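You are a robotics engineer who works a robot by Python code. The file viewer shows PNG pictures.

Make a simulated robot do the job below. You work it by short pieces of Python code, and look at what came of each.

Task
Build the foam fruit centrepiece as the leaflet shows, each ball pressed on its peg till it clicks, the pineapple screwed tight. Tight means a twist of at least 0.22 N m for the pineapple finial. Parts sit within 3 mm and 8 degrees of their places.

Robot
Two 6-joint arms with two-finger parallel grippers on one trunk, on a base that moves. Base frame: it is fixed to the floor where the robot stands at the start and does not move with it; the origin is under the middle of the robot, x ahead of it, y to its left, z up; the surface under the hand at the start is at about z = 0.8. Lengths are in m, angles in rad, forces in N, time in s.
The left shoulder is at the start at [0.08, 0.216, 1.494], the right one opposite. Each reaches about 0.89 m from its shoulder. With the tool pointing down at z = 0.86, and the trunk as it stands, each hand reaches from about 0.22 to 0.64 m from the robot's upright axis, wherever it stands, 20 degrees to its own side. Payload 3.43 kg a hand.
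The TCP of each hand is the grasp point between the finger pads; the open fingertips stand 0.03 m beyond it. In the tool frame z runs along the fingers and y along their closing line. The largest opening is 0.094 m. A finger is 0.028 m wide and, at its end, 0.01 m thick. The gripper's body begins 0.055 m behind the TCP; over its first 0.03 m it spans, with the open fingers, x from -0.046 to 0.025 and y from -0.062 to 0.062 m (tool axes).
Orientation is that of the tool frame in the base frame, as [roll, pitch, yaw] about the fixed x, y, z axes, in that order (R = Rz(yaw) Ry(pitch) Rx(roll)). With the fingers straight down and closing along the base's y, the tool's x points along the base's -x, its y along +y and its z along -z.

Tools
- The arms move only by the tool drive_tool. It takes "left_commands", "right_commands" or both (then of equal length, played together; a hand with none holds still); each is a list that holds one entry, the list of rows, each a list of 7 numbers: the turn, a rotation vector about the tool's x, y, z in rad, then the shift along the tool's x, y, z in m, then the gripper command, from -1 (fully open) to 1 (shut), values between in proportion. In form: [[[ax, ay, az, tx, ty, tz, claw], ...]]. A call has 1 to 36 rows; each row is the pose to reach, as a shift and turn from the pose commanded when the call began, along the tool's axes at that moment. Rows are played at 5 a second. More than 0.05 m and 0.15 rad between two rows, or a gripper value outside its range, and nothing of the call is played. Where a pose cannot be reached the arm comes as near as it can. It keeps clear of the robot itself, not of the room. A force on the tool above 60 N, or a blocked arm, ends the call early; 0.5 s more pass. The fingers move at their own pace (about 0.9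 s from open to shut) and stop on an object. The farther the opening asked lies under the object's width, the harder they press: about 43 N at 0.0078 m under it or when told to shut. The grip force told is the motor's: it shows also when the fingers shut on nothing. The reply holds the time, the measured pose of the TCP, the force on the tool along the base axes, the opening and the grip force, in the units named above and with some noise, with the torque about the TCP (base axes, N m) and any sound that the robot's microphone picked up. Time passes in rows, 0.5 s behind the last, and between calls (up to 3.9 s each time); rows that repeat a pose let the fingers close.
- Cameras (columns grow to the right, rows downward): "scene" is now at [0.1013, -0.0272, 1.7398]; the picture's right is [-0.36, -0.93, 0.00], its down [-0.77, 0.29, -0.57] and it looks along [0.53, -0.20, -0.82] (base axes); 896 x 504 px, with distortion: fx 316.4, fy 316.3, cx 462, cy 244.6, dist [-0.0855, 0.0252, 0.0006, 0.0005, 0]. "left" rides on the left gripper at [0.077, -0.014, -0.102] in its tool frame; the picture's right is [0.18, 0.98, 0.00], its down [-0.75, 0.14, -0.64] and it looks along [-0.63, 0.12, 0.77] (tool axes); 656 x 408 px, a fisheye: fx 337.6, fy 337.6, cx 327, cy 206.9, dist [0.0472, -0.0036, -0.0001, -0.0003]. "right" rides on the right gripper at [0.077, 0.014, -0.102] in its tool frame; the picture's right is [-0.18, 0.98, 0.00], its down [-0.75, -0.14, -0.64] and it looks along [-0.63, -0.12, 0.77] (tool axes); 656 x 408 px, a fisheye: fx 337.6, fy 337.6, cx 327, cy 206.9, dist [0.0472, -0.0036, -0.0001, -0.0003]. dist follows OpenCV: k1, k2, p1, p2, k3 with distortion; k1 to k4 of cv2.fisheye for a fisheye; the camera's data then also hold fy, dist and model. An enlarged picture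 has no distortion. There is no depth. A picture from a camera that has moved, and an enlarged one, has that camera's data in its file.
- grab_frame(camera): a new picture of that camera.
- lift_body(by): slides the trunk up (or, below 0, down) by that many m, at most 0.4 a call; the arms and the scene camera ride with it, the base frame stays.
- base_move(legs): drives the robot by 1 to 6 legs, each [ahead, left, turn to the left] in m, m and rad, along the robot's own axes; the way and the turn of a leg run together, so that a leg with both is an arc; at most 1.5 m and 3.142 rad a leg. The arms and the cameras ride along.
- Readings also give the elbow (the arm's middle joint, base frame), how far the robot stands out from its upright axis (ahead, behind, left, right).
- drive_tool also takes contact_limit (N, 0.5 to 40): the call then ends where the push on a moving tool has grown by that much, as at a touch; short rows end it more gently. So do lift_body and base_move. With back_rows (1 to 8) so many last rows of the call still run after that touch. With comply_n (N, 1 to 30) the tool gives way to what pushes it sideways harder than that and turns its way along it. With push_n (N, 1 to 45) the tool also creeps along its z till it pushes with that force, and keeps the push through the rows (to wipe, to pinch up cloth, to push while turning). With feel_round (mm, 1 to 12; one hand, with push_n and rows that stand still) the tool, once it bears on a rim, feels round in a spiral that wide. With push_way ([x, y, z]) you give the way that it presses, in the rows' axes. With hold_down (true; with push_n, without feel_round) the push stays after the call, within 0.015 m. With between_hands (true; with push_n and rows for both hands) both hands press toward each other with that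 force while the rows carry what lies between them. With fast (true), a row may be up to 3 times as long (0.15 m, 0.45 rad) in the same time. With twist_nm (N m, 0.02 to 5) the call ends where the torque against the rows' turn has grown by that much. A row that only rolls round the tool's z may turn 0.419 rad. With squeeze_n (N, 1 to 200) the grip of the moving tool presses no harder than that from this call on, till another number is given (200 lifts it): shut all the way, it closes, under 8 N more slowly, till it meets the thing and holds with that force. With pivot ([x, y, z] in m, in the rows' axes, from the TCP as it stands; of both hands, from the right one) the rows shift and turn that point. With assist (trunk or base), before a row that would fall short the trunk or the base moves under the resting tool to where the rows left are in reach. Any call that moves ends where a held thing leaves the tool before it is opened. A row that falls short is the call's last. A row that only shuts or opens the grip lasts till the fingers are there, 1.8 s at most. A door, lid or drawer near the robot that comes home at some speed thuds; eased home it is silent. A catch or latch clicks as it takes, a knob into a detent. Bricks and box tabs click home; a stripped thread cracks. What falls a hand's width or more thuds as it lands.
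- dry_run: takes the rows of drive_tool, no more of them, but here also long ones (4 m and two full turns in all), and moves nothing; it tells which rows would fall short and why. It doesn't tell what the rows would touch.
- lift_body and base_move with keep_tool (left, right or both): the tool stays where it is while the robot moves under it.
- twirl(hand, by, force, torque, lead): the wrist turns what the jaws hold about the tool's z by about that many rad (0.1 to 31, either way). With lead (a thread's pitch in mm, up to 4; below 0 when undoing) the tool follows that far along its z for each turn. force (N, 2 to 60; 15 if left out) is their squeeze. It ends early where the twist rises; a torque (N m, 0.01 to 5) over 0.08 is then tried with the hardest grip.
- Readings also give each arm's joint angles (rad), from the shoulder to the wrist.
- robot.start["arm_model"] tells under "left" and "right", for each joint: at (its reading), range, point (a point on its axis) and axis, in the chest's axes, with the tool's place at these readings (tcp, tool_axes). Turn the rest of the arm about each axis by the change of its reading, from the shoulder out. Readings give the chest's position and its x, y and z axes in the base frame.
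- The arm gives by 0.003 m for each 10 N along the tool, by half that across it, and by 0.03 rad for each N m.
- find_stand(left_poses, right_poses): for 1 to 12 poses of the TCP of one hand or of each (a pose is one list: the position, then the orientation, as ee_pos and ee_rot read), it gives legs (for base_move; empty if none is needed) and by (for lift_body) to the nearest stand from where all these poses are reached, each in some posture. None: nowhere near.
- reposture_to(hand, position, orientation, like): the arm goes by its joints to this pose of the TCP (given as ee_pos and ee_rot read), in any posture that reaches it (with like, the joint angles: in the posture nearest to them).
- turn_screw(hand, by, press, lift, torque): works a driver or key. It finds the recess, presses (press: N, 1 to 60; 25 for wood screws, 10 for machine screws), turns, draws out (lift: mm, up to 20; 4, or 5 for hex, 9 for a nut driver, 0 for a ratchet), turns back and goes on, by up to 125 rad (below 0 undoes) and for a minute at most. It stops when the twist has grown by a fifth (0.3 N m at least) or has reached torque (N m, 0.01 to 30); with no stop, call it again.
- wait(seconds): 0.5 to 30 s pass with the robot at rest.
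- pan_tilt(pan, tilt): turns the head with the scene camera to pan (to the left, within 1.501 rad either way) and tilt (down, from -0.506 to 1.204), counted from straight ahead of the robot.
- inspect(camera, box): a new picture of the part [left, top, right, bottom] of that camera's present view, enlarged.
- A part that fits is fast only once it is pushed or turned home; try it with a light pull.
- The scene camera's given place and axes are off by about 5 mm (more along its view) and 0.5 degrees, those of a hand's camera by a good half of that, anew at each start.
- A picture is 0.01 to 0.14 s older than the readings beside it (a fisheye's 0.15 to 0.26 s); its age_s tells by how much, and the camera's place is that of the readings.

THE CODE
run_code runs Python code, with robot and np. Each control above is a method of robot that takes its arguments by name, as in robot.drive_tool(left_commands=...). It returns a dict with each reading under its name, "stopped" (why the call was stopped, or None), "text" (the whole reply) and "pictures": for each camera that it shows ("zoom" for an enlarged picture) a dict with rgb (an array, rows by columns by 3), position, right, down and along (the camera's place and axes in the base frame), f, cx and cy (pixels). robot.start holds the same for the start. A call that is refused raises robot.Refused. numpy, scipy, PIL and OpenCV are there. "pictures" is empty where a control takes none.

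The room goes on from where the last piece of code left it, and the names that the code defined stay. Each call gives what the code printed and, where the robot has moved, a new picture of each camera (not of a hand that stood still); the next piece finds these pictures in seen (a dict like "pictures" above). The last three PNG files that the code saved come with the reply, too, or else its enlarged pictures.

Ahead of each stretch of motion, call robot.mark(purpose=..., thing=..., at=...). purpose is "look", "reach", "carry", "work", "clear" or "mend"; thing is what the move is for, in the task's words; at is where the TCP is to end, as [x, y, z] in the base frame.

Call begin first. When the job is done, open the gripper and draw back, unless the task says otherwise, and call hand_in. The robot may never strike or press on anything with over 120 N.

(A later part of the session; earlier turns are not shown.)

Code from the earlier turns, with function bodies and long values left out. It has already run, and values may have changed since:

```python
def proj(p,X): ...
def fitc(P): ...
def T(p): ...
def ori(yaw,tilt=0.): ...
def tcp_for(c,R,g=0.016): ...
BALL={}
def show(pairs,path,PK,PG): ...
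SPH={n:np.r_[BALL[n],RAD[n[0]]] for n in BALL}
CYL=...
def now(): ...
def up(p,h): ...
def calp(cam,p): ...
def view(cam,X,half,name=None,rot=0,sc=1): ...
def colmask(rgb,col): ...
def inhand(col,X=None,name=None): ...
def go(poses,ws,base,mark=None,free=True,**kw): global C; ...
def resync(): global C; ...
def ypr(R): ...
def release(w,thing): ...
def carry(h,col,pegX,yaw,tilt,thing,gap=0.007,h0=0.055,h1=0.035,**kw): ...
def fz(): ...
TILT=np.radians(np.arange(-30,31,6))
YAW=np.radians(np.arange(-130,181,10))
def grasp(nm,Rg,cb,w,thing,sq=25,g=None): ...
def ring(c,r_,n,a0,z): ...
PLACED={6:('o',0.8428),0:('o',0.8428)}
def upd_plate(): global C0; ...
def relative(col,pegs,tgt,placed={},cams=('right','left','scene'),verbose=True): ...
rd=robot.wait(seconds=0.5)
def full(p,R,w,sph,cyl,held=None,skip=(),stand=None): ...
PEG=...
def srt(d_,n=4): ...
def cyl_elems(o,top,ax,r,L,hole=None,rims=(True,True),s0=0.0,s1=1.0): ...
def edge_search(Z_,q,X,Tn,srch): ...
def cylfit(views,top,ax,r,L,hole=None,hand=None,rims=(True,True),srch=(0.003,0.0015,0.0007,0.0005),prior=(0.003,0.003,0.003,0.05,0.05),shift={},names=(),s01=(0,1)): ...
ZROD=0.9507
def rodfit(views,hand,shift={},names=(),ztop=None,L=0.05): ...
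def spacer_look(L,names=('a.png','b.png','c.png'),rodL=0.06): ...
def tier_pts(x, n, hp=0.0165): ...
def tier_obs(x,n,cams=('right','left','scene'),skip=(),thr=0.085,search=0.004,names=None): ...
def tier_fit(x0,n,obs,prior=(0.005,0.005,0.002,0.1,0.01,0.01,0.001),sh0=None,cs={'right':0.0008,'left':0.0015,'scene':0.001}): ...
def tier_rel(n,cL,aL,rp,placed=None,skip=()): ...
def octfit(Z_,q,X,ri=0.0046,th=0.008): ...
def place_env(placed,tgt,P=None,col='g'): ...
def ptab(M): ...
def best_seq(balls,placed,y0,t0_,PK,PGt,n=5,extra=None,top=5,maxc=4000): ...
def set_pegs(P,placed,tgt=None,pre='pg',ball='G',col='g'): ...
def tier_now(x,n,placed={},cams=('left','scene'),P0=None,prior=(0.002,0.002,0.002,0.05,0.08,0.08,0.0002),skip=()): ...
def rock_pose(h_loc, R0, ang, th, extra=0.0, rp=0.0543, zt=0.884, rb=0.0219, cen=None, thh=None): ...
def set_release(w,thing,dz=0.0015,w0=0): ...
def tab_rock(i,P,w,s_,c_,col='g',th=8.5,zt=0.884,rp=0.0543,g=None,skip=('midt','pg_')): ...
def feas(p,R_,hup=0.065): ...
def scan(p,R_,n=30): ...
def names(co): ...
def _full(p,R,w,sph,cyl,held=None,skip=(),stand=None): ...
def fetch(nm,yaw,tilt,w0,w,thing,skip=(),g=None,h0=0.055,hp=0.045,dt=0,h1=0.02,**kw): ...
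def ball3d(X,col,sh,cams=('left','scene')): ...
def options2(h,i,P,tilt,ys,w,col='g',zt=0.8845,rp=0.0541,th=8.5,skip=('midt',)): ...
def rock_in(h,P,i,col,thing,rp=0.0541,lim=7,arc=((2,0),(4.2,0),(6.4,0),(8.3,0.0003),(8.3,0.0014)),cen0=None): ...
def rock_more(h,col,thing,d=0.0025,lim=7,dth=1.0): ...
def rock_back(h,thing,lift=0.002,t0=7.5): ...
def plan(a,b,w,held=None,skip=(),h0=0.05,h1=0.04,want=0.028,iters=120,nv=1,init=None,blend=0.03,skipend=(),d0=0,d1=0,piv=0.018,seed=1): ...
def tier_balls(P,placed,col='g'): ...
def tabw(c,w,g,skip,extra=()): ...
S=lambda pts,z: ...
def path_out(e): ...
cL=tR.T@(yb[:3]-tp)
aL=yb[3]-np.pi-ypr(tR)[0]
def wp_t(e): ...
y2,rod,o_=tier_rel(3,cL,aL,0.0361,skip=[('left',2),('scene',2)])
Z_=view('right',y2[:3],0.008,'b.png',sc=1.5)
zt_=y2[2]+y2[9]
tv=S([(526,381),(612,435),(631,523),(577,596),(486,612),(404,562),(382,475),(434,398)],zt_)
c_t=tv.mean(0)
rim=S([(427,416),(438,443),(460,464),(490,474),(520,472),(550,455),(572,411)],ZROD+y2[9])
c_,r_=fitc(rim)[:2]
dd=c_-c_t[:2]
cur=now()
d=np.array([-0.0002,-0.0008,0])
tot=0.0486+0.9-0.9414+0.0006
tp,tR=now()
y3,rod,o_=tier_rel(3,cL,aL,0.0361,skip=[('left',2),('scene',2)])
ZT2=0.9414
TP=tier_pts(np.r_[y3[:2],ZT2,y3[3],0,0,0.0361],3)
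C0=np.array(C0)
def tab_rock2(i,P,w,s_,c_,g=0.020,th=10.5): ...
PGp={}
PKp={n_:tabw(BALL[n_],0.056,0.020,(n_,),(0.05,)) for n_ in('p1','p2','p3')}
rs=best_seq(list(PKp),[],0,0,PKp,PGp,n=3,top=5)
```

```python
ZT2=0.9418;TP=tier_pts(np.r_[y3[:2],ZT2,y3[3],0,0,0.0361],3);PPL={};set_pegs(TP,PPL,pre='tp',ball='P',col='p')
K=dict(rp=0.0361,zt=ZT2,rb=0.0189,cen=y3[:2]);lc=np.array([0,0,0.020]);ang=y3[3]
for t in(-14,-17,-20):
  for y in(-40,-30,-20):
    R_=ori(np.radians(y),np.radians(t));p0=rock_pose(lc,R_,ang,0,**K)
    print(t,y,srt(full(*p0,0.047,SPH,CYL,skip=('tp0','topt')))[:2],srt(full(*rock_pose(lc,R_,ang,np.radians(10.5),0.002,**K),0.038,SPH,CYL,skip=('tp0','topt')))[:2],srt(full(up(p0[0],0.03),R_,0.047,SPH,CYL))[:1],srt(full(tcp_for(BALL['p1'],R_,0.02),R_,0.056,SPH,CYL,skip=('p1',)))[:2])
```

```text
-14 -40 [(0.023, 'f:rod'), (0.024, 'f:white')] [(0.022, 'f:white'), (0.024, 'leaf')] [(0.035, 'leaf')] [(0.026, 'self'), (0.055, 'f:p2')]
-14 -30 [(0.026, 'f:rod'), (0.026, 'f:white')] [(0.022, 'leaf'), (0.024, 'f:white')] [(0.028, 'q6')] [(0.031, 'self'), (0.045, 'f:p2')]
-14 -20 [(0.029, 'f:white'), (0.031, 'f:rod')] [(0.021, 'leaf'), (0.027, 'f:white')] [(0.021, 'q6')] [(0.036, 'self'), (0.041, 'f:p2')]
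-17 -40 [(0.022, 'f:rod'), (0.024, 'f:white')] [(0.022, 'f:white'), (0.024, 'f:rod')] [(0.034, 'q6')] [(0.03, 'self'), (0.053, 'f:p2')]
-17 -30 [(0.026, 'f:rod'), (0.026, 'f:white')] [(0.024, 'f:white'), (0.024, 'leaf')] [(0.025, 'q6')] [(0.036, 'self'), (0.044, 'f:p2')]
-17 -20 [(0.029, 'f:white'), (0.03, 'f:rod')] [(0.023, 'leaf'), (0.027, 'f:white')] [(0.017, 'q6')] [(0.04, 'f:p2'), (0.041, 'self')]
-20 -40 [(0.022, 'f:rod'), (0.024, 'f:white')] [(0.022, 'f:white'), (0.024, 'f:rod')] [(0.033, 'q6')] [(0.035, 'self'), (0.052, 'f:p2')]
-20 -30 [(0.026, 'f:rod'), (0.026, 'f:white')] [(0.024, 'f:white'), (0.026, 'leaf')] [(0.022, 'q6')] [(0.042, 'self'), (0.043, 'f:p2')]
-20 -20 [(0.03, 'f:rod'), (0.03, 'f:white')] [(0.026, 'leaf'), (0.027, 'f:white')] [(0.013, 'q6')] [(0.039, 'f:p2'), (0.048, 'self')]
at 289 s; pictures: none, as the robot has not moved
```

```python
_cm0=colmask
def colmask(rgb,col): return _cm0(rgb,col)*(1.35 if col=='p' else 1)
nm='p1';Rg,cb=fetch(nm,-30,-17,0.082,0.056,'purple ball',skip=('topt','tp1','tp2'),h0=0.045,g=0.020,hp=0.04,h1=0.015,nv=2,iters=350,want=0.027)
y20,o_=tier_now(y3[:7],3,prior=(0.002,0.002,0.002,0.05,0.02,0.02,0.0002))
view('left',np.r_[C0,0.92],0.085,'b.png',rot=2);
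```

```text
via [ 0.007 -0.02   0.008 -0.13  -0.06   0.039  0.022  0.019 -0.028 -0.011] cost 0.421
clear (0.028, 'f:rod') []
rows 14
t 291.8 stop None | tcp(T) [ 0.6893 -0.2365  0.8852] F(T) [-0.2 -0.  -0.8] Tq [-0.01, -0.02, 0.0] open 0.0555 grip 0.0 H 1.4946
   > right joints allow a turn about the tool's z of: [2.269, -3.491]
   meas-cmd [ 2.2 -2.1  6.2] [-7.8 -2.8  7.7]  meas-aim (array([-1. , -0.9, -0.6]), array([0.7, 3. , 4.6]))
p1 by size [ 0.6869 -0.2344  0.8256] by height [ 0.6869 -0.2345  0.8252] prior [ 0.6863 -0.2342  0.8252] n 180 dot [ 0.6868 -0.2345  0.8443]
right:B6,B5 left:B2,B4,B5,B3,B1 scene:B6,B2,B4,B7,B5,B3 | plate [-0.6 -0.5] 0.13 cams [ 0.4 -0.6  0.  -1.2  2.1 -1.1 -0.2 -0.1  0.5] maxres 1.4
left 0:0.13(-0.9,-1.6) 1:0.09(-0.4,-2.4) 2:0.13(-0.7,-1.3)
scene 0:0.12(0.7,0.5) 1:0.12(0.6,0.4) 2:0.11(0.5,0.3)
tier c [ 0.8552 -0.0216  0.9427] ang [178.88   0.47   0.16] r 0.0361 sd [0.5 0.5 0.6 5.2 8.9 7.  0.1] cams [ 0.4 -0.6  0.  -1.2  2.1 -1.1 -0.2 -0.1  0.4] maxres 0.7
plate [ 0.8545 -0.0215  0.84  ] 0.13
at 292 s; pictures: scene, right, a.png, b.png
```

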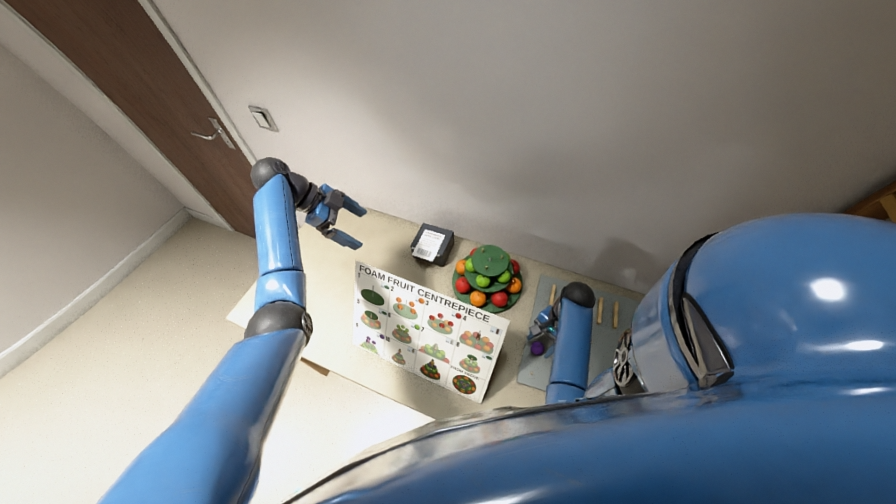

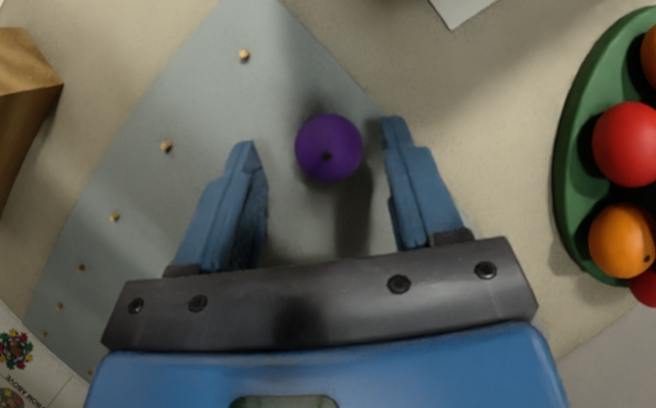

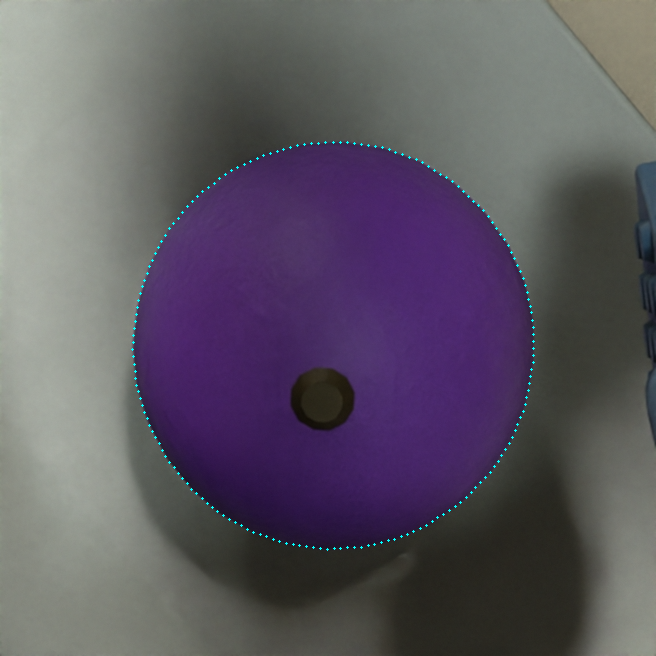

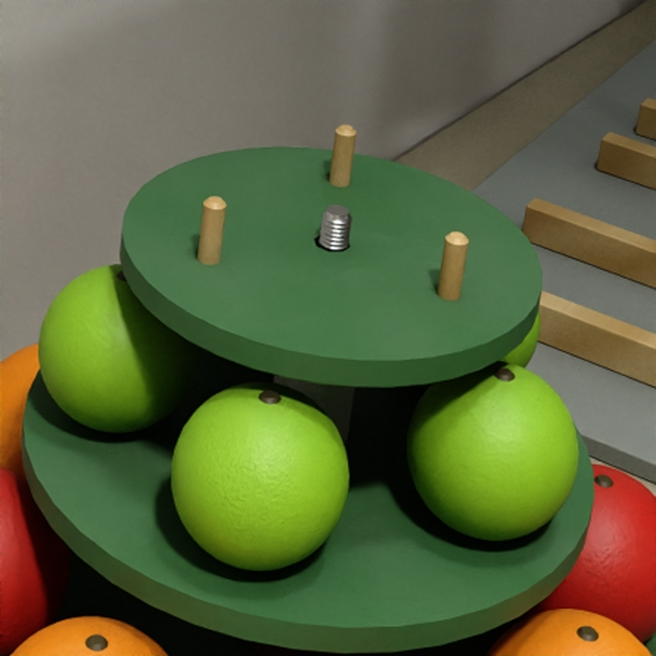

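```python
for i in PEG: PEG[i]=o_['move'](PEG[i])
upd_plate()
for k_ in('midt','brown','white'): CYL[k_][:2]=C0
ZT2=0.9425;TP=tier_pts(np.r_[y20[:2],ZT2,y20[3],0,0,0.0361],3);set_pegs(TP,PPL,0,pre='tp',ball='P',col='p')
h=grasp(nm,Rg,cb,0.056,'purple ball',g=0.0195)
carry(h,'p',TP[0],-30,-17,'purple ball',gap=0.009,h0=0.055,h1=0.015,d1=3,settle=2,minc=0.017,nv=2,iters=350,want=0.027)
o_,h=relative('p',TP,0,PPL);view('left',up(TP[0],0.01),0.07,'b.png',rot=2);view('right',TP[0],0.05,'a.png');
```

```text
plate [ 0.8545 -0.0215] -1.37676496760942
clear (0.03, 'self') []
t 294.5 stop None | tcp(T) [ 0.6903 -0.2361  0.8444] F(T) [-0.9  0.8  1.7] Tq [0.03, 0.0, -0.01] open 0.0363 grip 25.4 H 1.4947
   > right joints allow a turn about the tool's z of: [2.269, -3.491]
   meas-cmd [ 1.4 -0.4  7.4] [-6.6  0.3  4. ]  meas-aim (array([-0.9,  1.9,  1.3]), array([ 1.2,  3. , -3.7]))
held [ 0.686  -0.2325  0.8265] loc [-0.3 -0.  20.2] axis [ 0.0039 -0.0016  1.0053] 137
seat (0.022, 'f:topt')
via [ 0.018  0.02  -0.007 -0.03   0.027 -0.003  0.035 -0.002 -0.033  0.008] cost 0.462
clear (0.021, 'q6') []
rows 14
t 297.4 stop None | tcp(T) [ 0.824  -0.0258  1.0072] F(T) [ 0.3 -1.  -0.3] Tq [0.0, 0.0, 0.0] open 0.0363 grip 25.6 H 1.4947
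   > right joints allow a turn about the tool's z of: [1.745, -4.014]
   meas-cmd [0.2 0.5 5.7] [-7.  -7.4  1.3]  meas-aim (array([-0.1, -1.3,  1. ]), array([ 1.6, -1.8, -2.2]))
right:1,2,held left:0,1,2,held scene:held | plate [0.  0.3] -0.19 cams [ 0.   0.1  0.1 -0.3  0.6 -1.5  0.1 -0.4  0. ] maxres 1.2
off [-0.  -1.8] +- [0.4 0.5] gap 9.8 axis [ 0.001 -0.003] loc [-0.3 -0.  20.2]
at 297 s; pictures: scene, right, b.png, a.png
```

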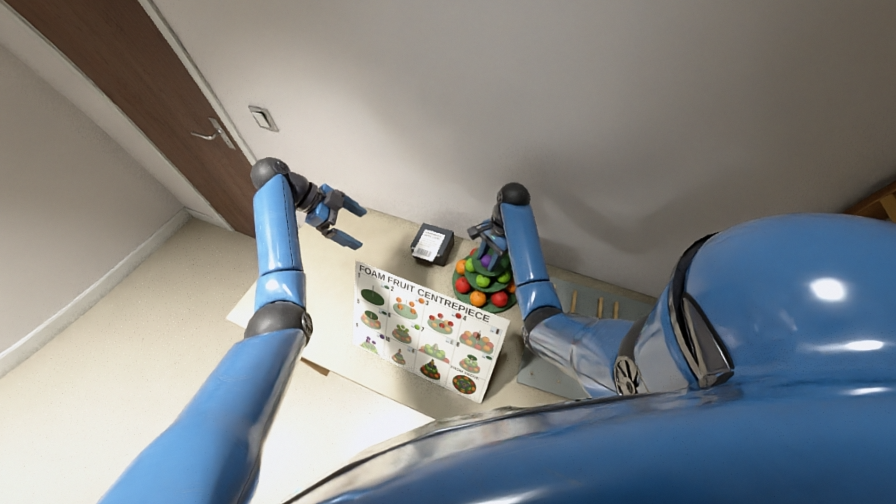

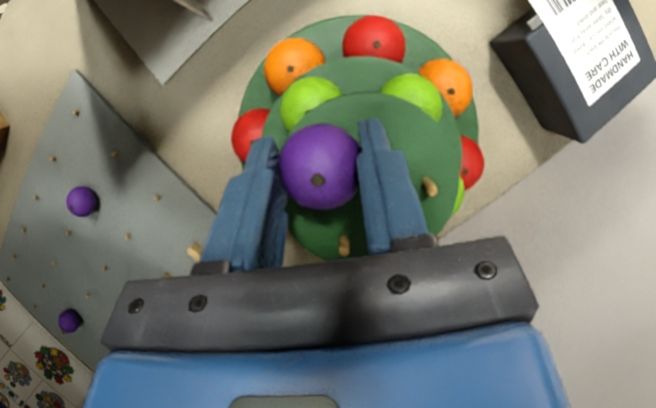

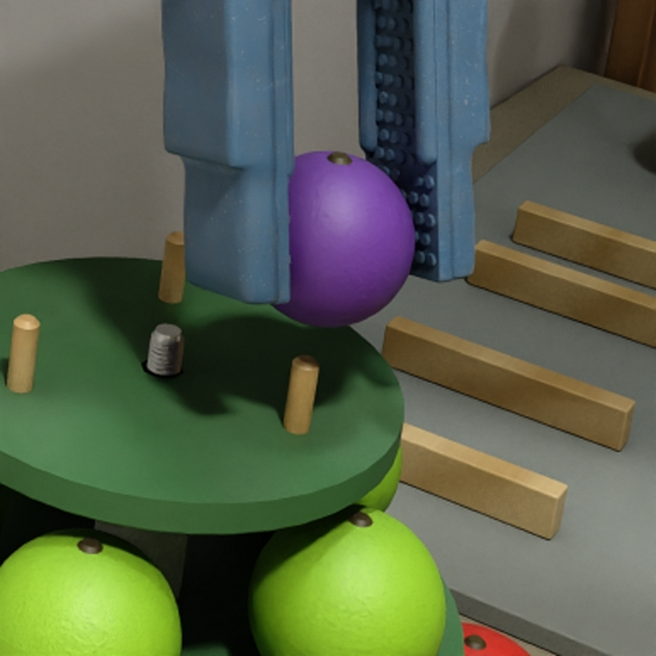

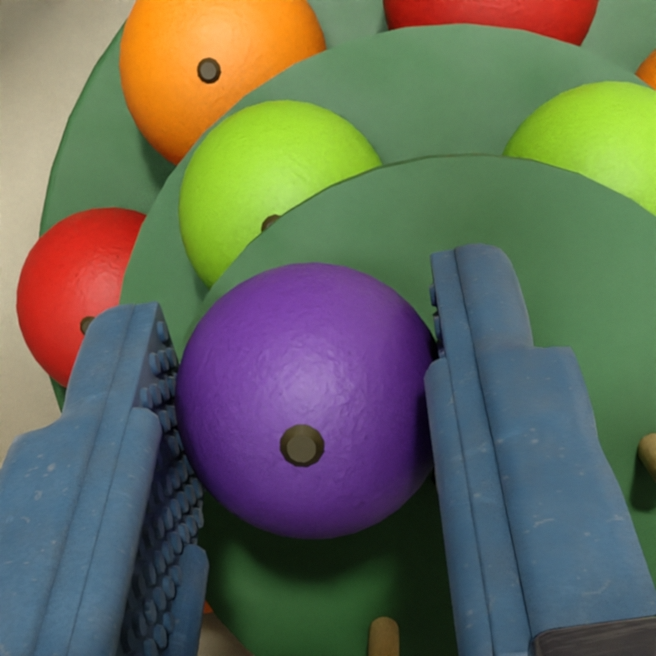

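```python
ARC2=((2.5,0),(5,0),(7.5,0),(9.5,0.0005),(9.8,0.0018),(9.8,0.003))
ok=rock_in(h,TP,0,'p','purple ball',rp=0.0361,arc=ARC2)
view('left',np.r_[C0,0.93],0.08,'b.png',rot=2);
```

```text
t 300.4 stop None | tcp(T) [ 0.8163 -0.0241  0.9764] F(T) [ 0.5 -0.6  3.9] Tq [-0.01, -0.05, 0.02] open 0.0363 grip 25.4 H 1.4943
   > right joints allow a turn about the tool's z of: [1.745, -4.014]
   > heard: snap
   meas-cmd [ 1.1 -0.3  7.3] [-1.9 -0.7  3.5]  meas-aim (array([ 0.7, -0.5,  1.6]), array([5. , 6.7, 2.2]))
ball below level seat 5.8 loc [-0.3 -0.  20.2] axis [-0.169 -0.007  0.991] HEARD snap
at 300 s; pictures: scene, right, b.png
```

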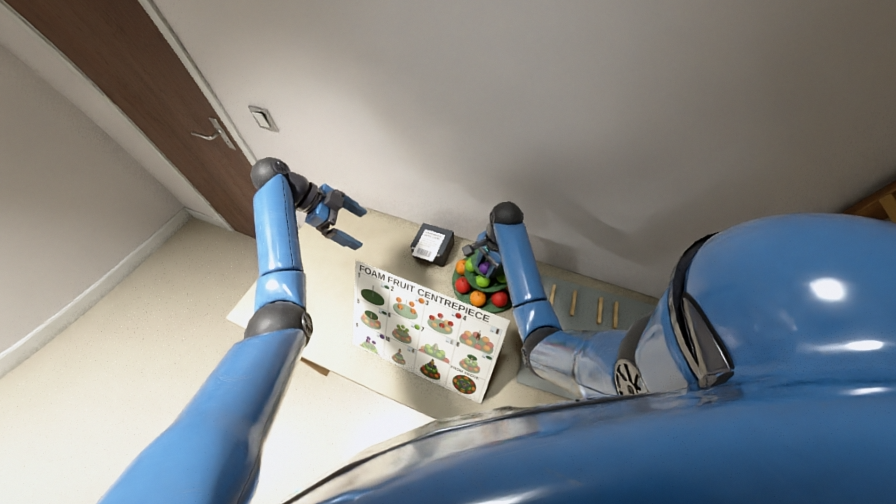

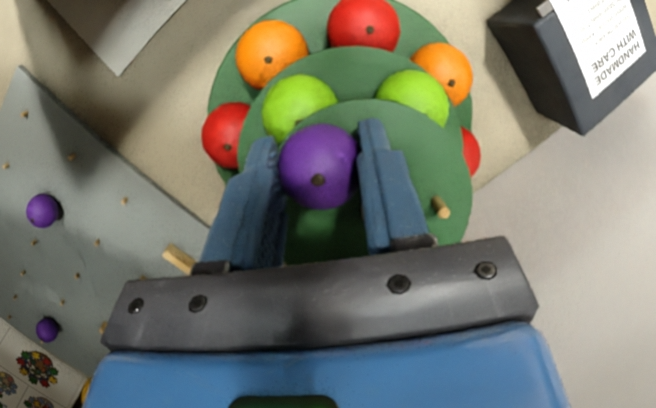

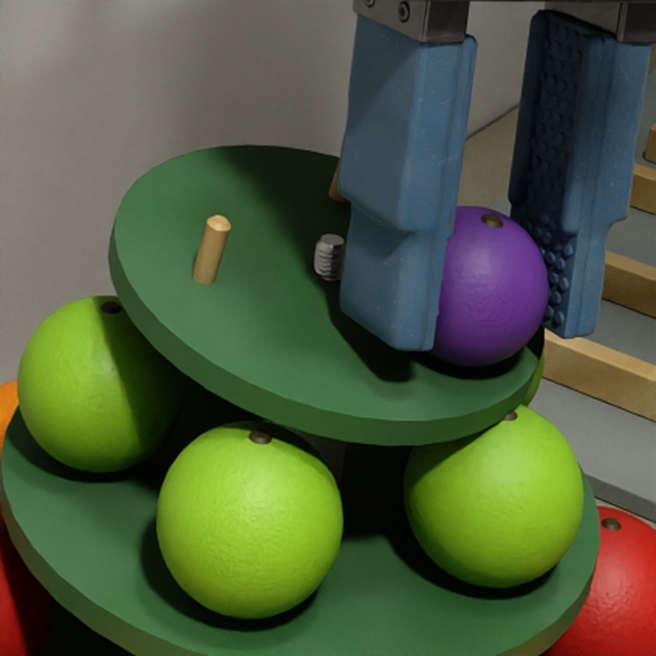

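```python
rock_back(h,'purple ball',t0=8.5,lift=0.0018)
PPL[0]=('p',0.9605);set_pegs(TP,PPL,pre='tp',ball='P',col='p')
y21,o_=tier_now(y20[:7],3,placed=PPL,cams=('right','left','scene'),prior=(0.002,0.002,0.003,0.05,0.02,0.02,0.0002));hh=inhand('p');print(hh['c'],hh['axis'])
view('left',np.r_[C0,0.93],0.08,'b.png',rot=2);
```

```text
t 301.7 stop None | tcp(T) [ 0.8228 -0.0237  0.9813] F(T) [ 1.2  0.4 -1.1] Tq [0.03, -0.06, 0.04] open 0.0363 grip 25.3 H 1.4935
   > right joints allow a turn about the tool's z of: [1.745, -4.014]
   meas-cmd [0.6 0.5 5.2] [-6.3 -2.5  6.7]  meas-aim (array([-0.4,  0.5, -0. ]), array([-4.4, -1.8,  3.2]))
mean F [ 1.2  0.4 -1.1] 
right:B2,B4,B5,B3,B1 left:B2,B4,B5,B3,B1 scene:B2,B4,B5,B3 | plate [0.  1.2] -0.11 cams [ 0.6  0.5  1.  -1.7  1.1 -0.6 -0.1 -0.9  0.1] maxres 1.2
right -1:0.02(2.8,-0.2) 2:0.15(1.3,-0.2)
left -1:0.03(-0.5,-0.8) 2:0.14(-1.0,-1.0)
scene -1:0.02(-1.5,5.3) -2:0.01(-6.0,-4.3)
tier c [ 0.8549 -0.0212  0.9436] ang [179.59   0.5    0.08] r 0.0361 sd [ 1.2  0.9  1.  38.9 19.4 19.7  0.2] cams [ 0.4  0.5  0.9 -1.6  1.1 -0.5 -0.1 -0.9  0.1] maxres 0.3
plate [ 0.8546 -0.0203  0.84  ] -0.11
[ 0.8188 -0.02    0.9631] [0.0041 0.0069 1.0053]
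at 302 s; pictures: scene, right, b.png
```

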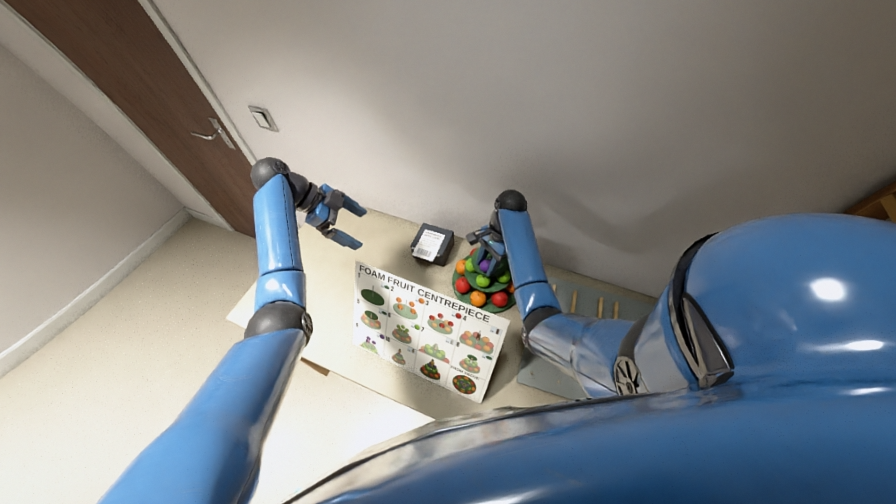

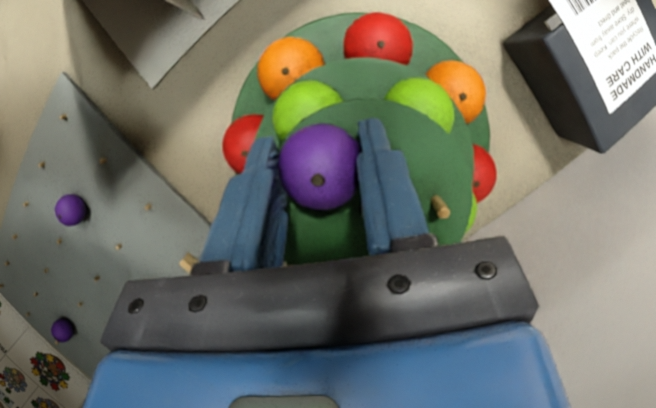

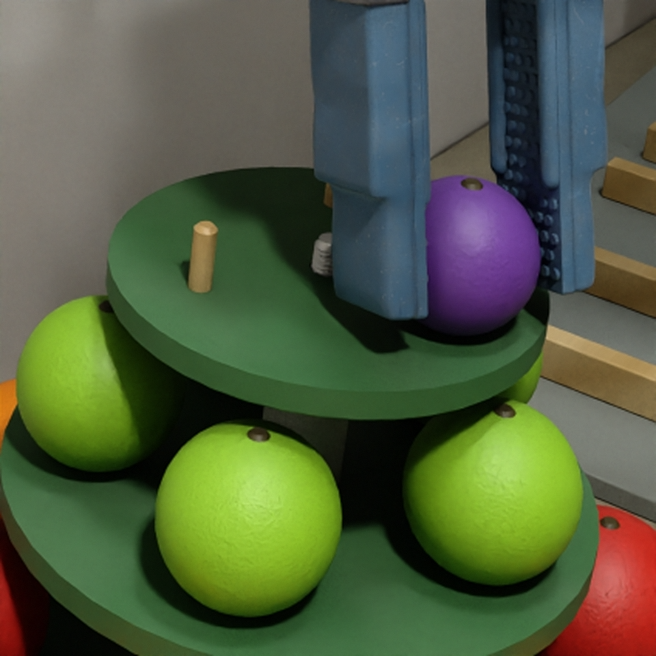

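```python
set_release(0.048,'purple ball',dz=0.002)
nm='p2';Rg,cb=fetch(nm,-40,-18,0.048,0.056,'purple ball',skip=('topt','P0'),h0=0.045,d0=6,g=0.020,hp=0.04,h1=0.015,nv=2,iters=350,want=0.027)
y22,o_=tier_now(y20[:7],3,placed=PPL,prior=(0.002,0.002,0.002,0.05,0.01,0.01,0.0002));print(ball3d(up(TP[0],0.002),'p',y22[7:]))
view('left',np.r_[C0,0.92],0.085,'b.png',rot=2);
```

```text
meas-cmd [0.9 0.1 5.3] [-5.8 -2.   6.1]  meas-aim (array([ 0.3, -0.4,  0.2]), array([ 0.5,  0.5, -0.6]))
released 0.0486 [ 0.3  0.1 -1. ] None
via [-0.004  0.019 -0.055 -0.011  0.047  0.021  0.007 -0.022  0.023  0.028] cost 0.513
clear (0.023, 'q6') []
rows 15
t 304.1 stop stopped in row 6 (right hand): the force on the tool passed its limit at 70 N (the readings are from after the stop); the commanded pose is now the measured one | tcp(T) [ 0.8124 -0.0587  0.9948] F(T) [1.3 0.6 2.8] Tq [0.19, -0.12, 0.01] open 0.0529 grip 2.1 H 1.4942
   > right joints allow a turn about the tool's z of: [1.92, -4.014]
   > stops so far: 1, the hardest at 70 N
   > stopped in row 6 (right hand): the force on the tool passed its limit at 70 N (the readings are from after the stop); the commanded pose is now the measured one
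p2 by size [ 0.691  -0.3095  0.8265] by height [ 0.6906 -0.3107  0.8252] prior [ 0.6906 -0.312   0.8252] n 140 dot [ 0.6907 -0.3107  0.8443]
right:B6,B2,B4,B5 left:B2,B4,B5,B3,B1 scene:B6,B2,B4,B5,B3 | plate [-2.3 -0.5] 0.19 cams [-0.1  0.5  0.3 -0.3  1.4 -0.1 -0.2 -1.5  0.1] maxres 1.5
left -1:0.01(-6.6,5.8) -2:0.00(-2.3,-5.0)
scene -1:0.01(-4.7,5.9) -2:0.01(5.8,5.2)
tier c [ 0.8552 -0.0216  0.9427] ang [178.88   0.47   0.16] r 0.0361 sd [ 2.   2.   2.  50.  10.  10.   0.2] cams [-0.1  0.5  0.3 -0.3  1.4 -0.1 -0.2 -1.5  0.1] maxres 0.0
plate [ 0.8523 -0.022   0.84  ] 0.19
(None, [])
at 305 s; hardest force stop 70 N; pictures: scene, right, a.png, b.png
```

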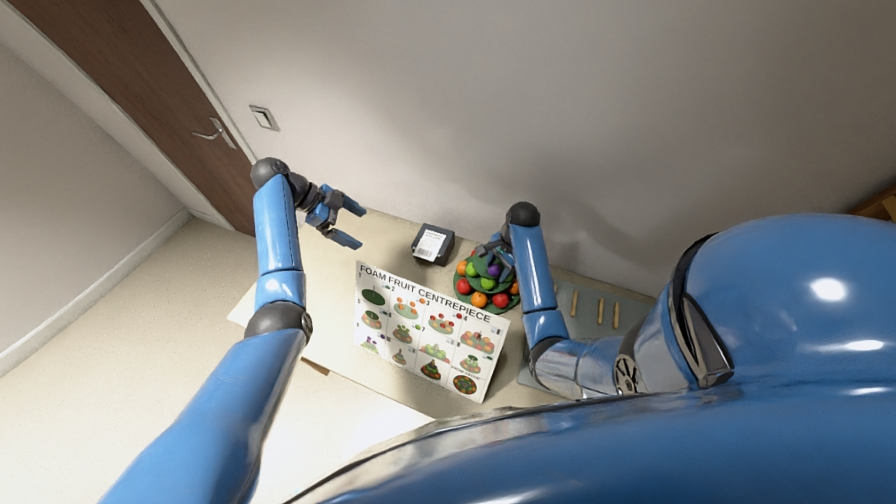

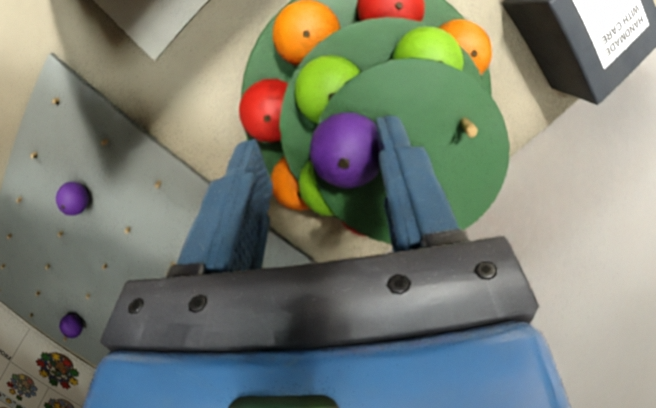

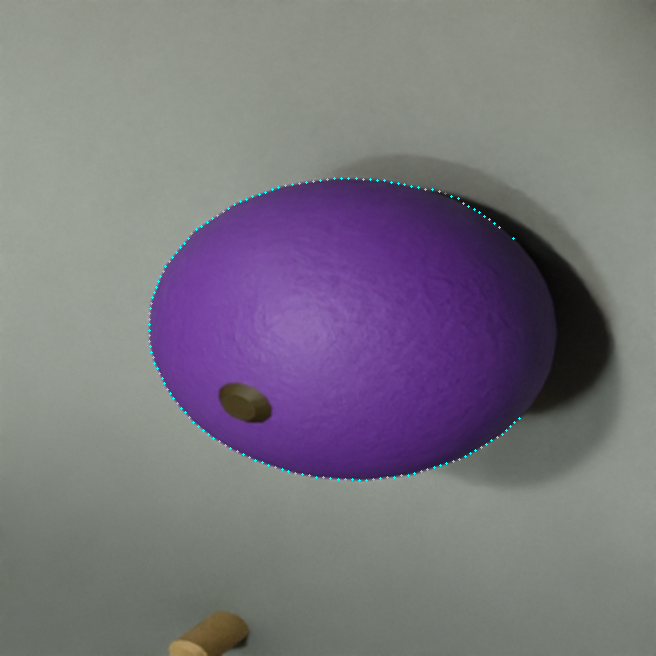

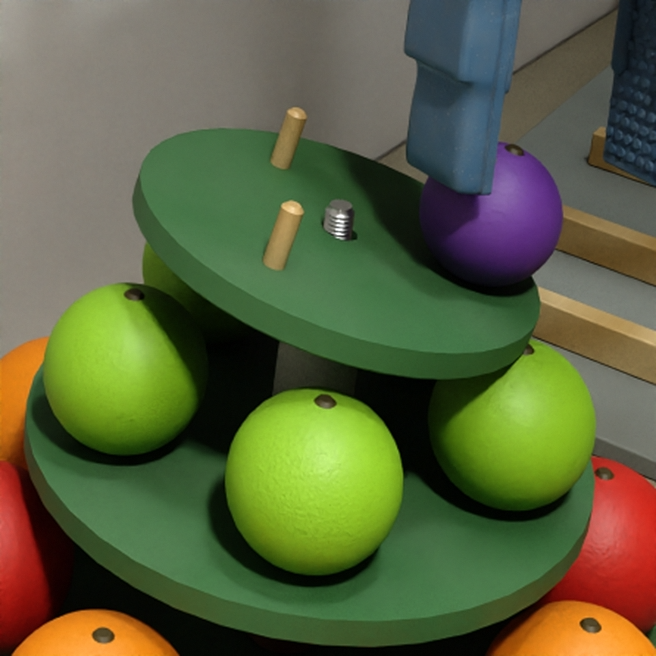

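```python
print(rd.get('heard'),now(),T(rd['right_force']))
view('scene',np.r_[C0,0.90],0.075,'a.png');view('left',np.r_[C0,0.88],0.13,'b.png',rot=2,sc=1.4);view('right',np.r_[C0,0.92],0.09,'c.png',sc=1.3);
```

```text
None (array([ 0.8108, -0.0554,  0.9954]), array([[-0.8438,  0.527 , -0.1011],
       [ 0.5095,  0.846 ,  0.157 ],
       [ 0.1683,  0.081 , -0.9824]])) [1.3159 0.6233 2.8   ]
at 305 s; pictures: a.png, b.png, c.png
```

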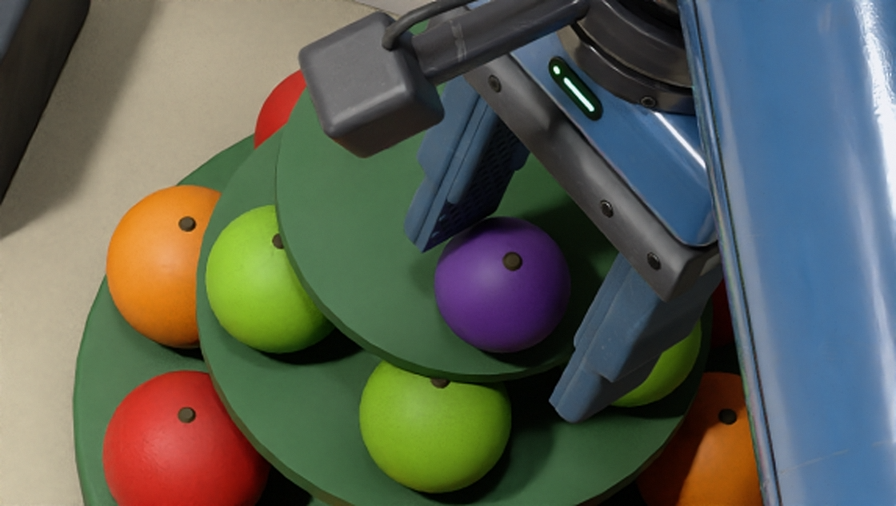

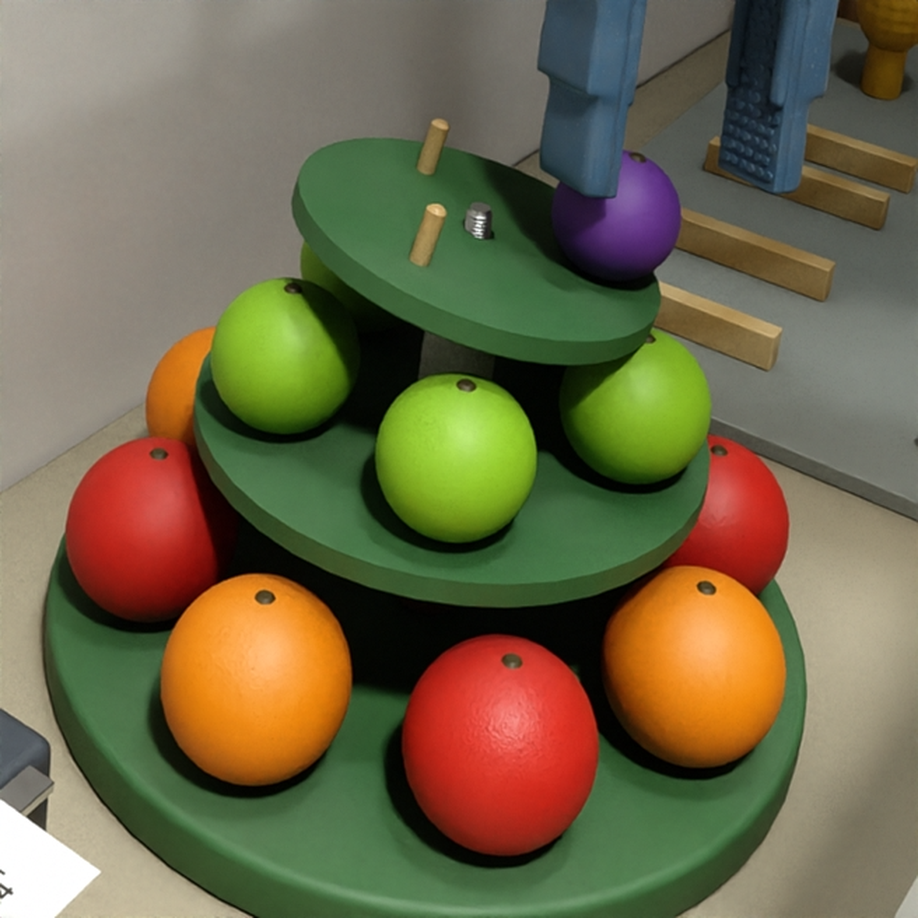

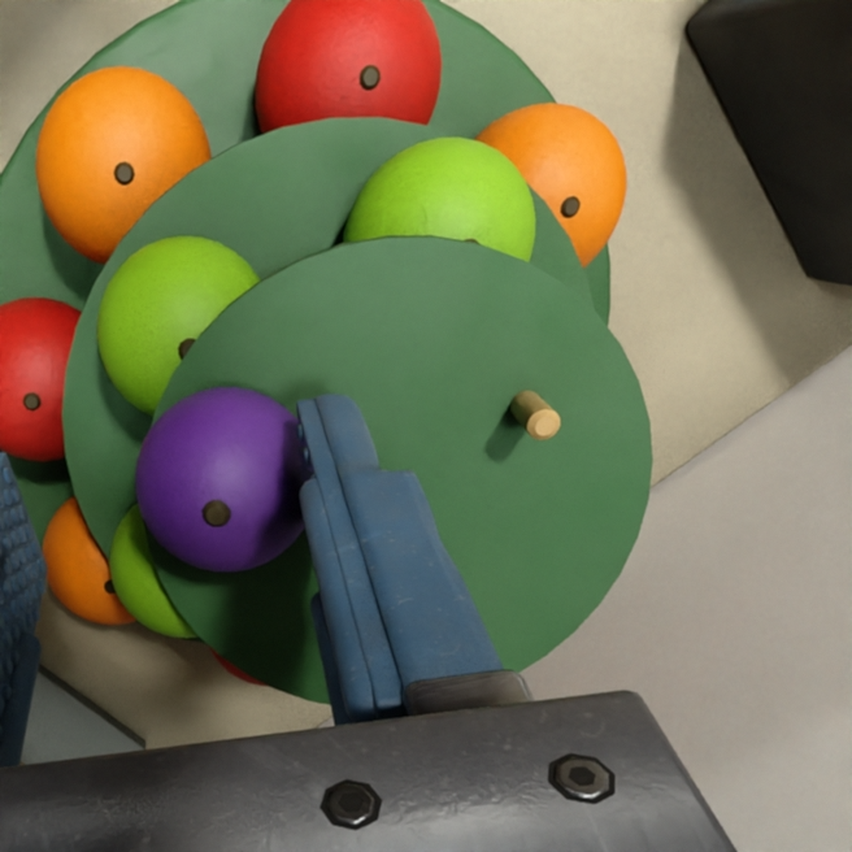

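```python
cur=now();resync()
go([(cur[0]+np.array([0,0.0003*z/0.004,z]),cur[1]) for z in(0.002,0.005,0.009,0.014,0.018,0.02,0.02,0.02)],0.056,cur,('mend','lift the finger off the purple ball'),free=False)
def guess_angle(n,r_,z,col,cams=('left','scene','right'),only=None):
    fr={c:(lambda f:(calp(c,f),colmask(f['rgb'],col)))(view(c,np.r_[C0,z],r_+0.04)) for c in cams};best=[]
    for a in np.radians(np.arange(120,260,1.)):
        s=0
        for i,X in ring(C0,r_,n,a,z).items():
            if only is not None and i not in only: continue
            for c,(q,m) in fr.items():
                for o in([0,0,0],[0.012,0,0],[-0.012,0,0],[0,0.012,0],[0,-0.012,0],[0,0,0.012],[0,0,-0.012]):
                    u,v=proj(q,X+np.array(o)*1.3)
                    if 0<=u<m.shape[1]-1 and 0<=v<m.shape[0]-1: s+=m[int(v),int(u)]>0.4
        best.append((s,a))
    b=np.array(best);return b
o_,_=relative(None,PEG,np.r_[C0,0.84],PLACED)
for i in PEG: PEG[i]=o_['move'](PEG[i])
upd_plate()
bg=guess_angle(5,0.0541,0.905,'g');bg=bg[(bg[:,1]>np.radians(160))&(bg[:,1]<np.radians(225))];ag=bg[bg[:,0]>=bg[:,0].max()-1,1].mean()
bp=guess_angle(3,0.0361,0.9605,'p',only=(0,));ap=bp[bp[:,0]>=bp[:,0].max()-1,1].mean();print(np.degrees([ag,ap]))
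MP=ring(C0,0.0541,5,ag,0.9005);TP=ring(C0,0.0361,3,ap,0.959)
view('scene',np.r_[C0,0.90],0.075,'a.png');view('left',np.r_[C0,0.90],0.11,'b.png',rot=2,sc=1.2);view('right',np.r_[C0,0.92],0.09,'c.png',sc=1.2);
```

```text
t 306.2 stop None | tcp(T) [ 0.8118 -0.0563  1.016 ] F(T) [ 0.3 -1.5 -0.4] Tq [0.04, 0.0, -0.03] open 0.0556 grip 0.0 H 1.4934
   > right joints allow a turn about the tool's z of: [1.745, -4.014]
   > stops so far: 1, the hardest at 70 N
   meas-cmd [ 1.8 -1.4  5.1] [-8.8  3.2  3.5]  meas-aim (array([-0.2, -1.5, -1.2]), array([-0.6,  8.8,  0.6]))
right:B6,B2,B4,B5 left:B2,B4,B5,B3,B1 scene:B6,B2,B4,B5,B3 | plate [-2.2 -0.9] 0.16 cams [-0.2  0.1  0.6  0.4  1.2 -0.2 -0.4 -1.   0.1] maxres 1.1
plate [ 0.8523 -0.0224] -1.217138233554505
[196.5    221.8571]
at 306 s; pictures: scene, right, a.png, b.png, c.png
```

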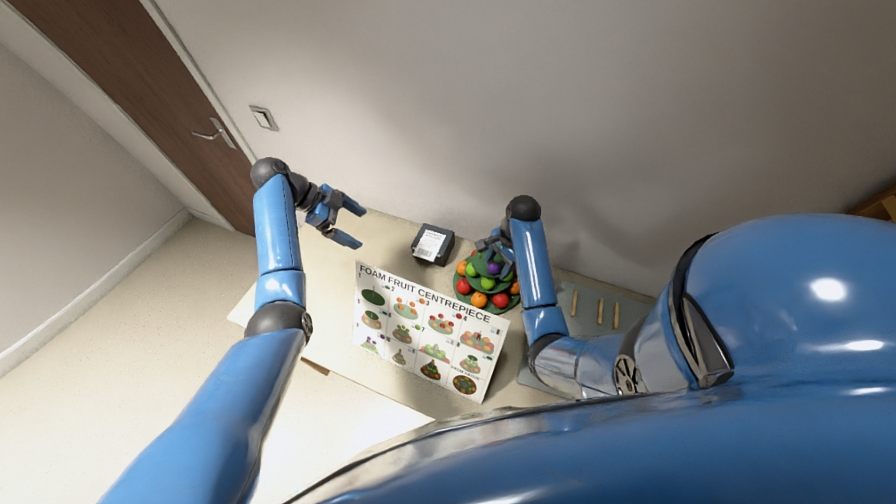

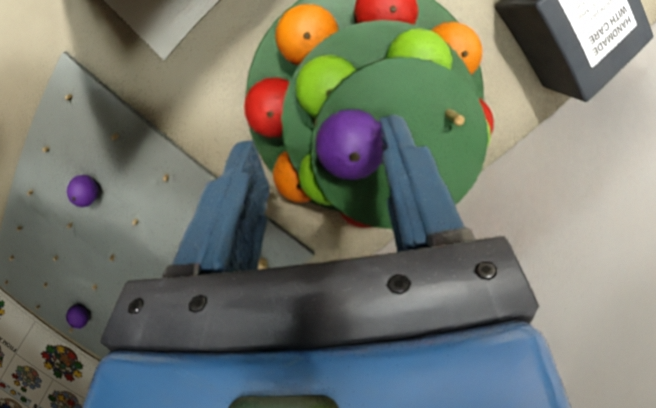

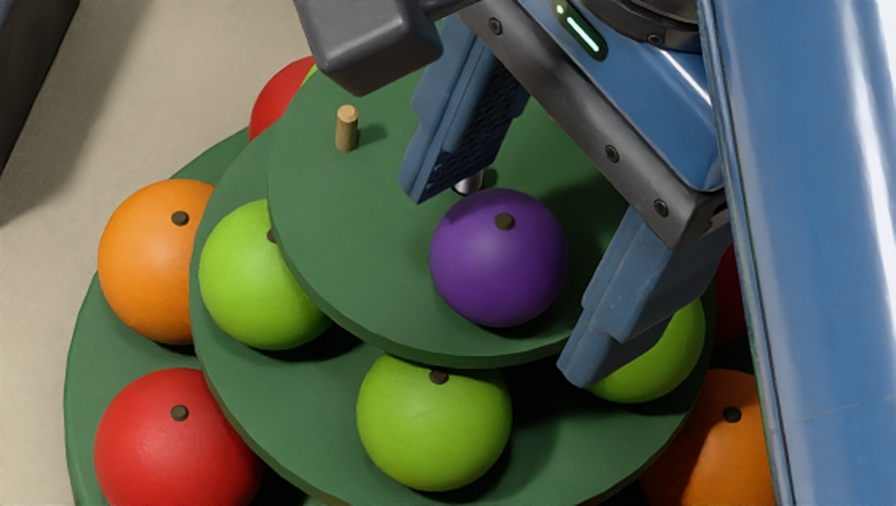

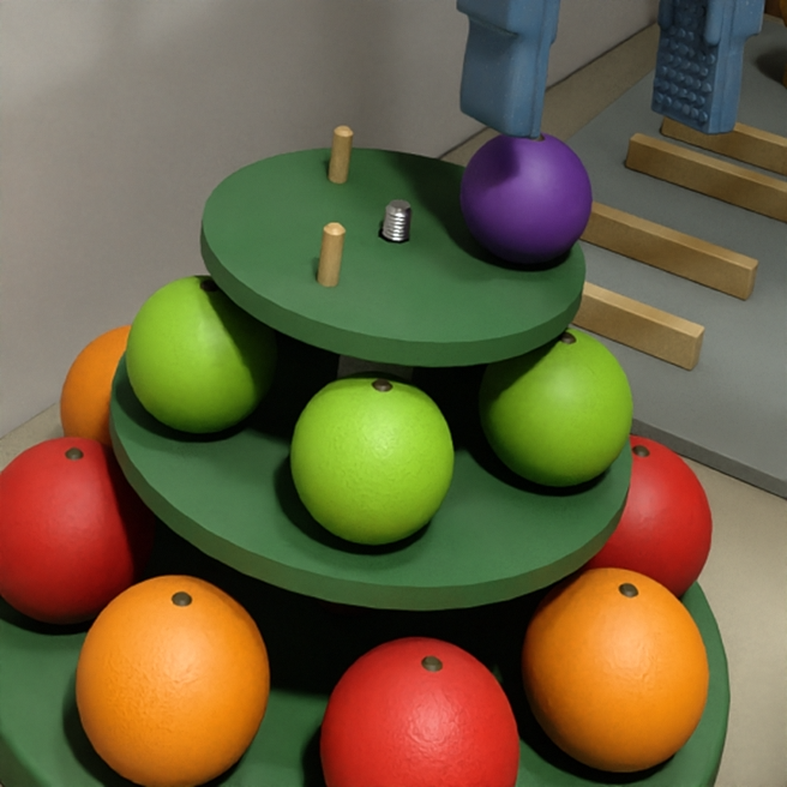

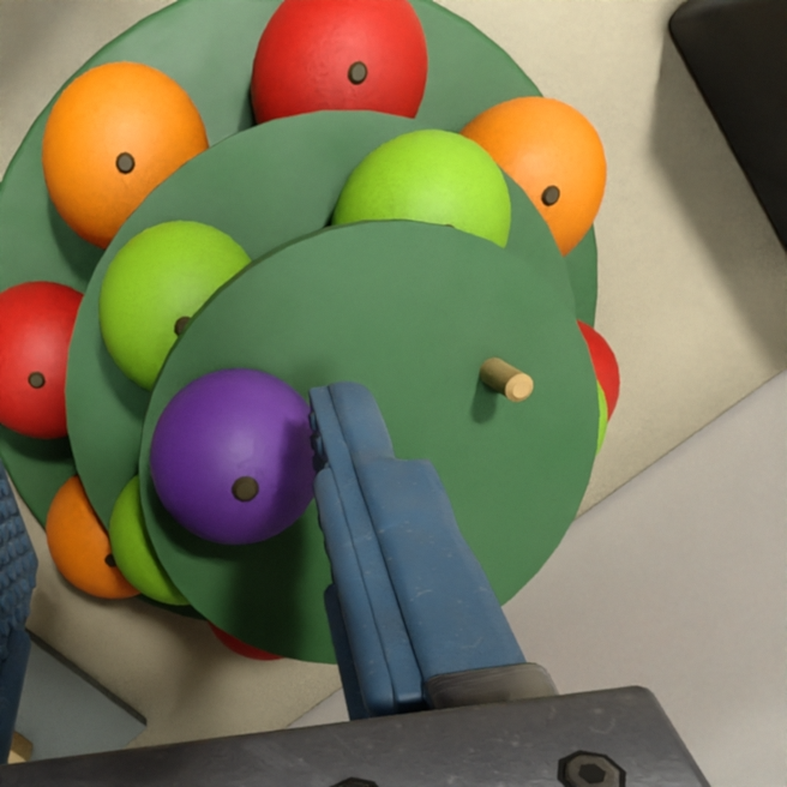

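```python
def ring_meas(P,idx,col,z,cams=('left','scene','right'),sh=None,r_=None):
    if sh is None: o_,_=relative(None,PEG,np.r_[C0,0.84],PLACED);sh=o_['cam'];cen=o_['move'](np.r_[C0,0.84])[:2]
    else: cen=C0
    out={};n=len(P)
    for i in idx:
        X,n_=ball3d(np.r_[P[i][:2],z],col,sh,cams)
        if X is not None:
            X2,n2=ball3d(X,col,sh,cams);X=X if X2 is None else X2
            out[i]=X;print(col,i,X.round(4),'r',np.linalg.norm(X[:2]-cen).round(4),'ang0',round((np.degrees(np.arctan2(*(X[:2]-cen)[::-1]))-360*i/n)%360,1),n2)
    return out
gb=ring_meas(MP,range(5),'g',0.905);pb=ring_meas(TP,[0],'p',0.9605)
yq,o_=tier_now(np.r_[C0,0.9425,ap,0,0,0.0361],3,placed=PPL,cams=('right','left','scene'),prior=(0.001,0.001,0.002,0.1,0.01,0.01,0.0002))
```

```text
right:B6,B2,B4,B5 left:B2,B4,B5,B3,B1 scene:B6,B2,B4,B5,B3 | plate [-0.2 -0.1] -0.0 cams [-0.1  0.2  0.5  0.6  1.3 -0.2 -0.2 -0.9  0.2] maxres 0.9
g 0 [ 0.7992 -0.0334  0.9048] r 0.054 ang0 191.6 [('left', 140), ('scene', 136), ('right', 107)]
g 1 [ 0.8463 -0.076   0.9048] r 0.0538 ang0 191.7 [('scene', 71), ('right', 47)]
g 4 [0.8252 0.0247 0.9052] r 0.0543 ang0 191.7 [('left', 170), ('scene', 108), ('right', 69)]
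right:B6,B2,B4,B5 left:B2,B4,B5,B3,B1 scene:B6,B2,B4,B5,B3 | plate [-0.2 -0.1] -0.01 cams [-0.1  0.2  0.5  0.6  1.3 -0.2 -0.2 -0.9  0.2] maxres 0.9
p 0 [ 0.8216 -0.041   0.9598] r 0.0358 ang0 211.2 [('left', 139), ('scene', 172), ('right', 151)]
right:B6,B2,B4,B5 left:B2,B4,B5,B3,B1 scene:B6,B2,B4,B5,B3 | plate [-0.2 -0.1] -0.01 cams [-0.1  0.2  0.5  0.6  1.3 -0.2 -0.2 -0.9  0.2] maxres 0.9
right -1:0.00(3.8,-2.5) 2:0.15(4.5,4.6)
left 1:0.10(-4.1,0.2) -2:0.14(7.4,2.3)
scene -1:0.02(5.9,4.6) -2:0.12(2.4,-5.8)
tier c [ 0.8526 -0.0224  0.9423] ang [211.31   0.06   0.07] r 0.0361 sd [ 0.6  0.6  0.9 19.4  9.9  9.7  0.2] cams [ 0.1  0.2  0.6  0.5  1.3 -0.3 -0.2 -0.9  0.2] maxres 1.8
plate [ 0.8522 -0.0225  0.84  ] -0.01
at 306 s; pictures: 5342_zoom.png, 5345_zoom.png, 5347_zoom.png
```

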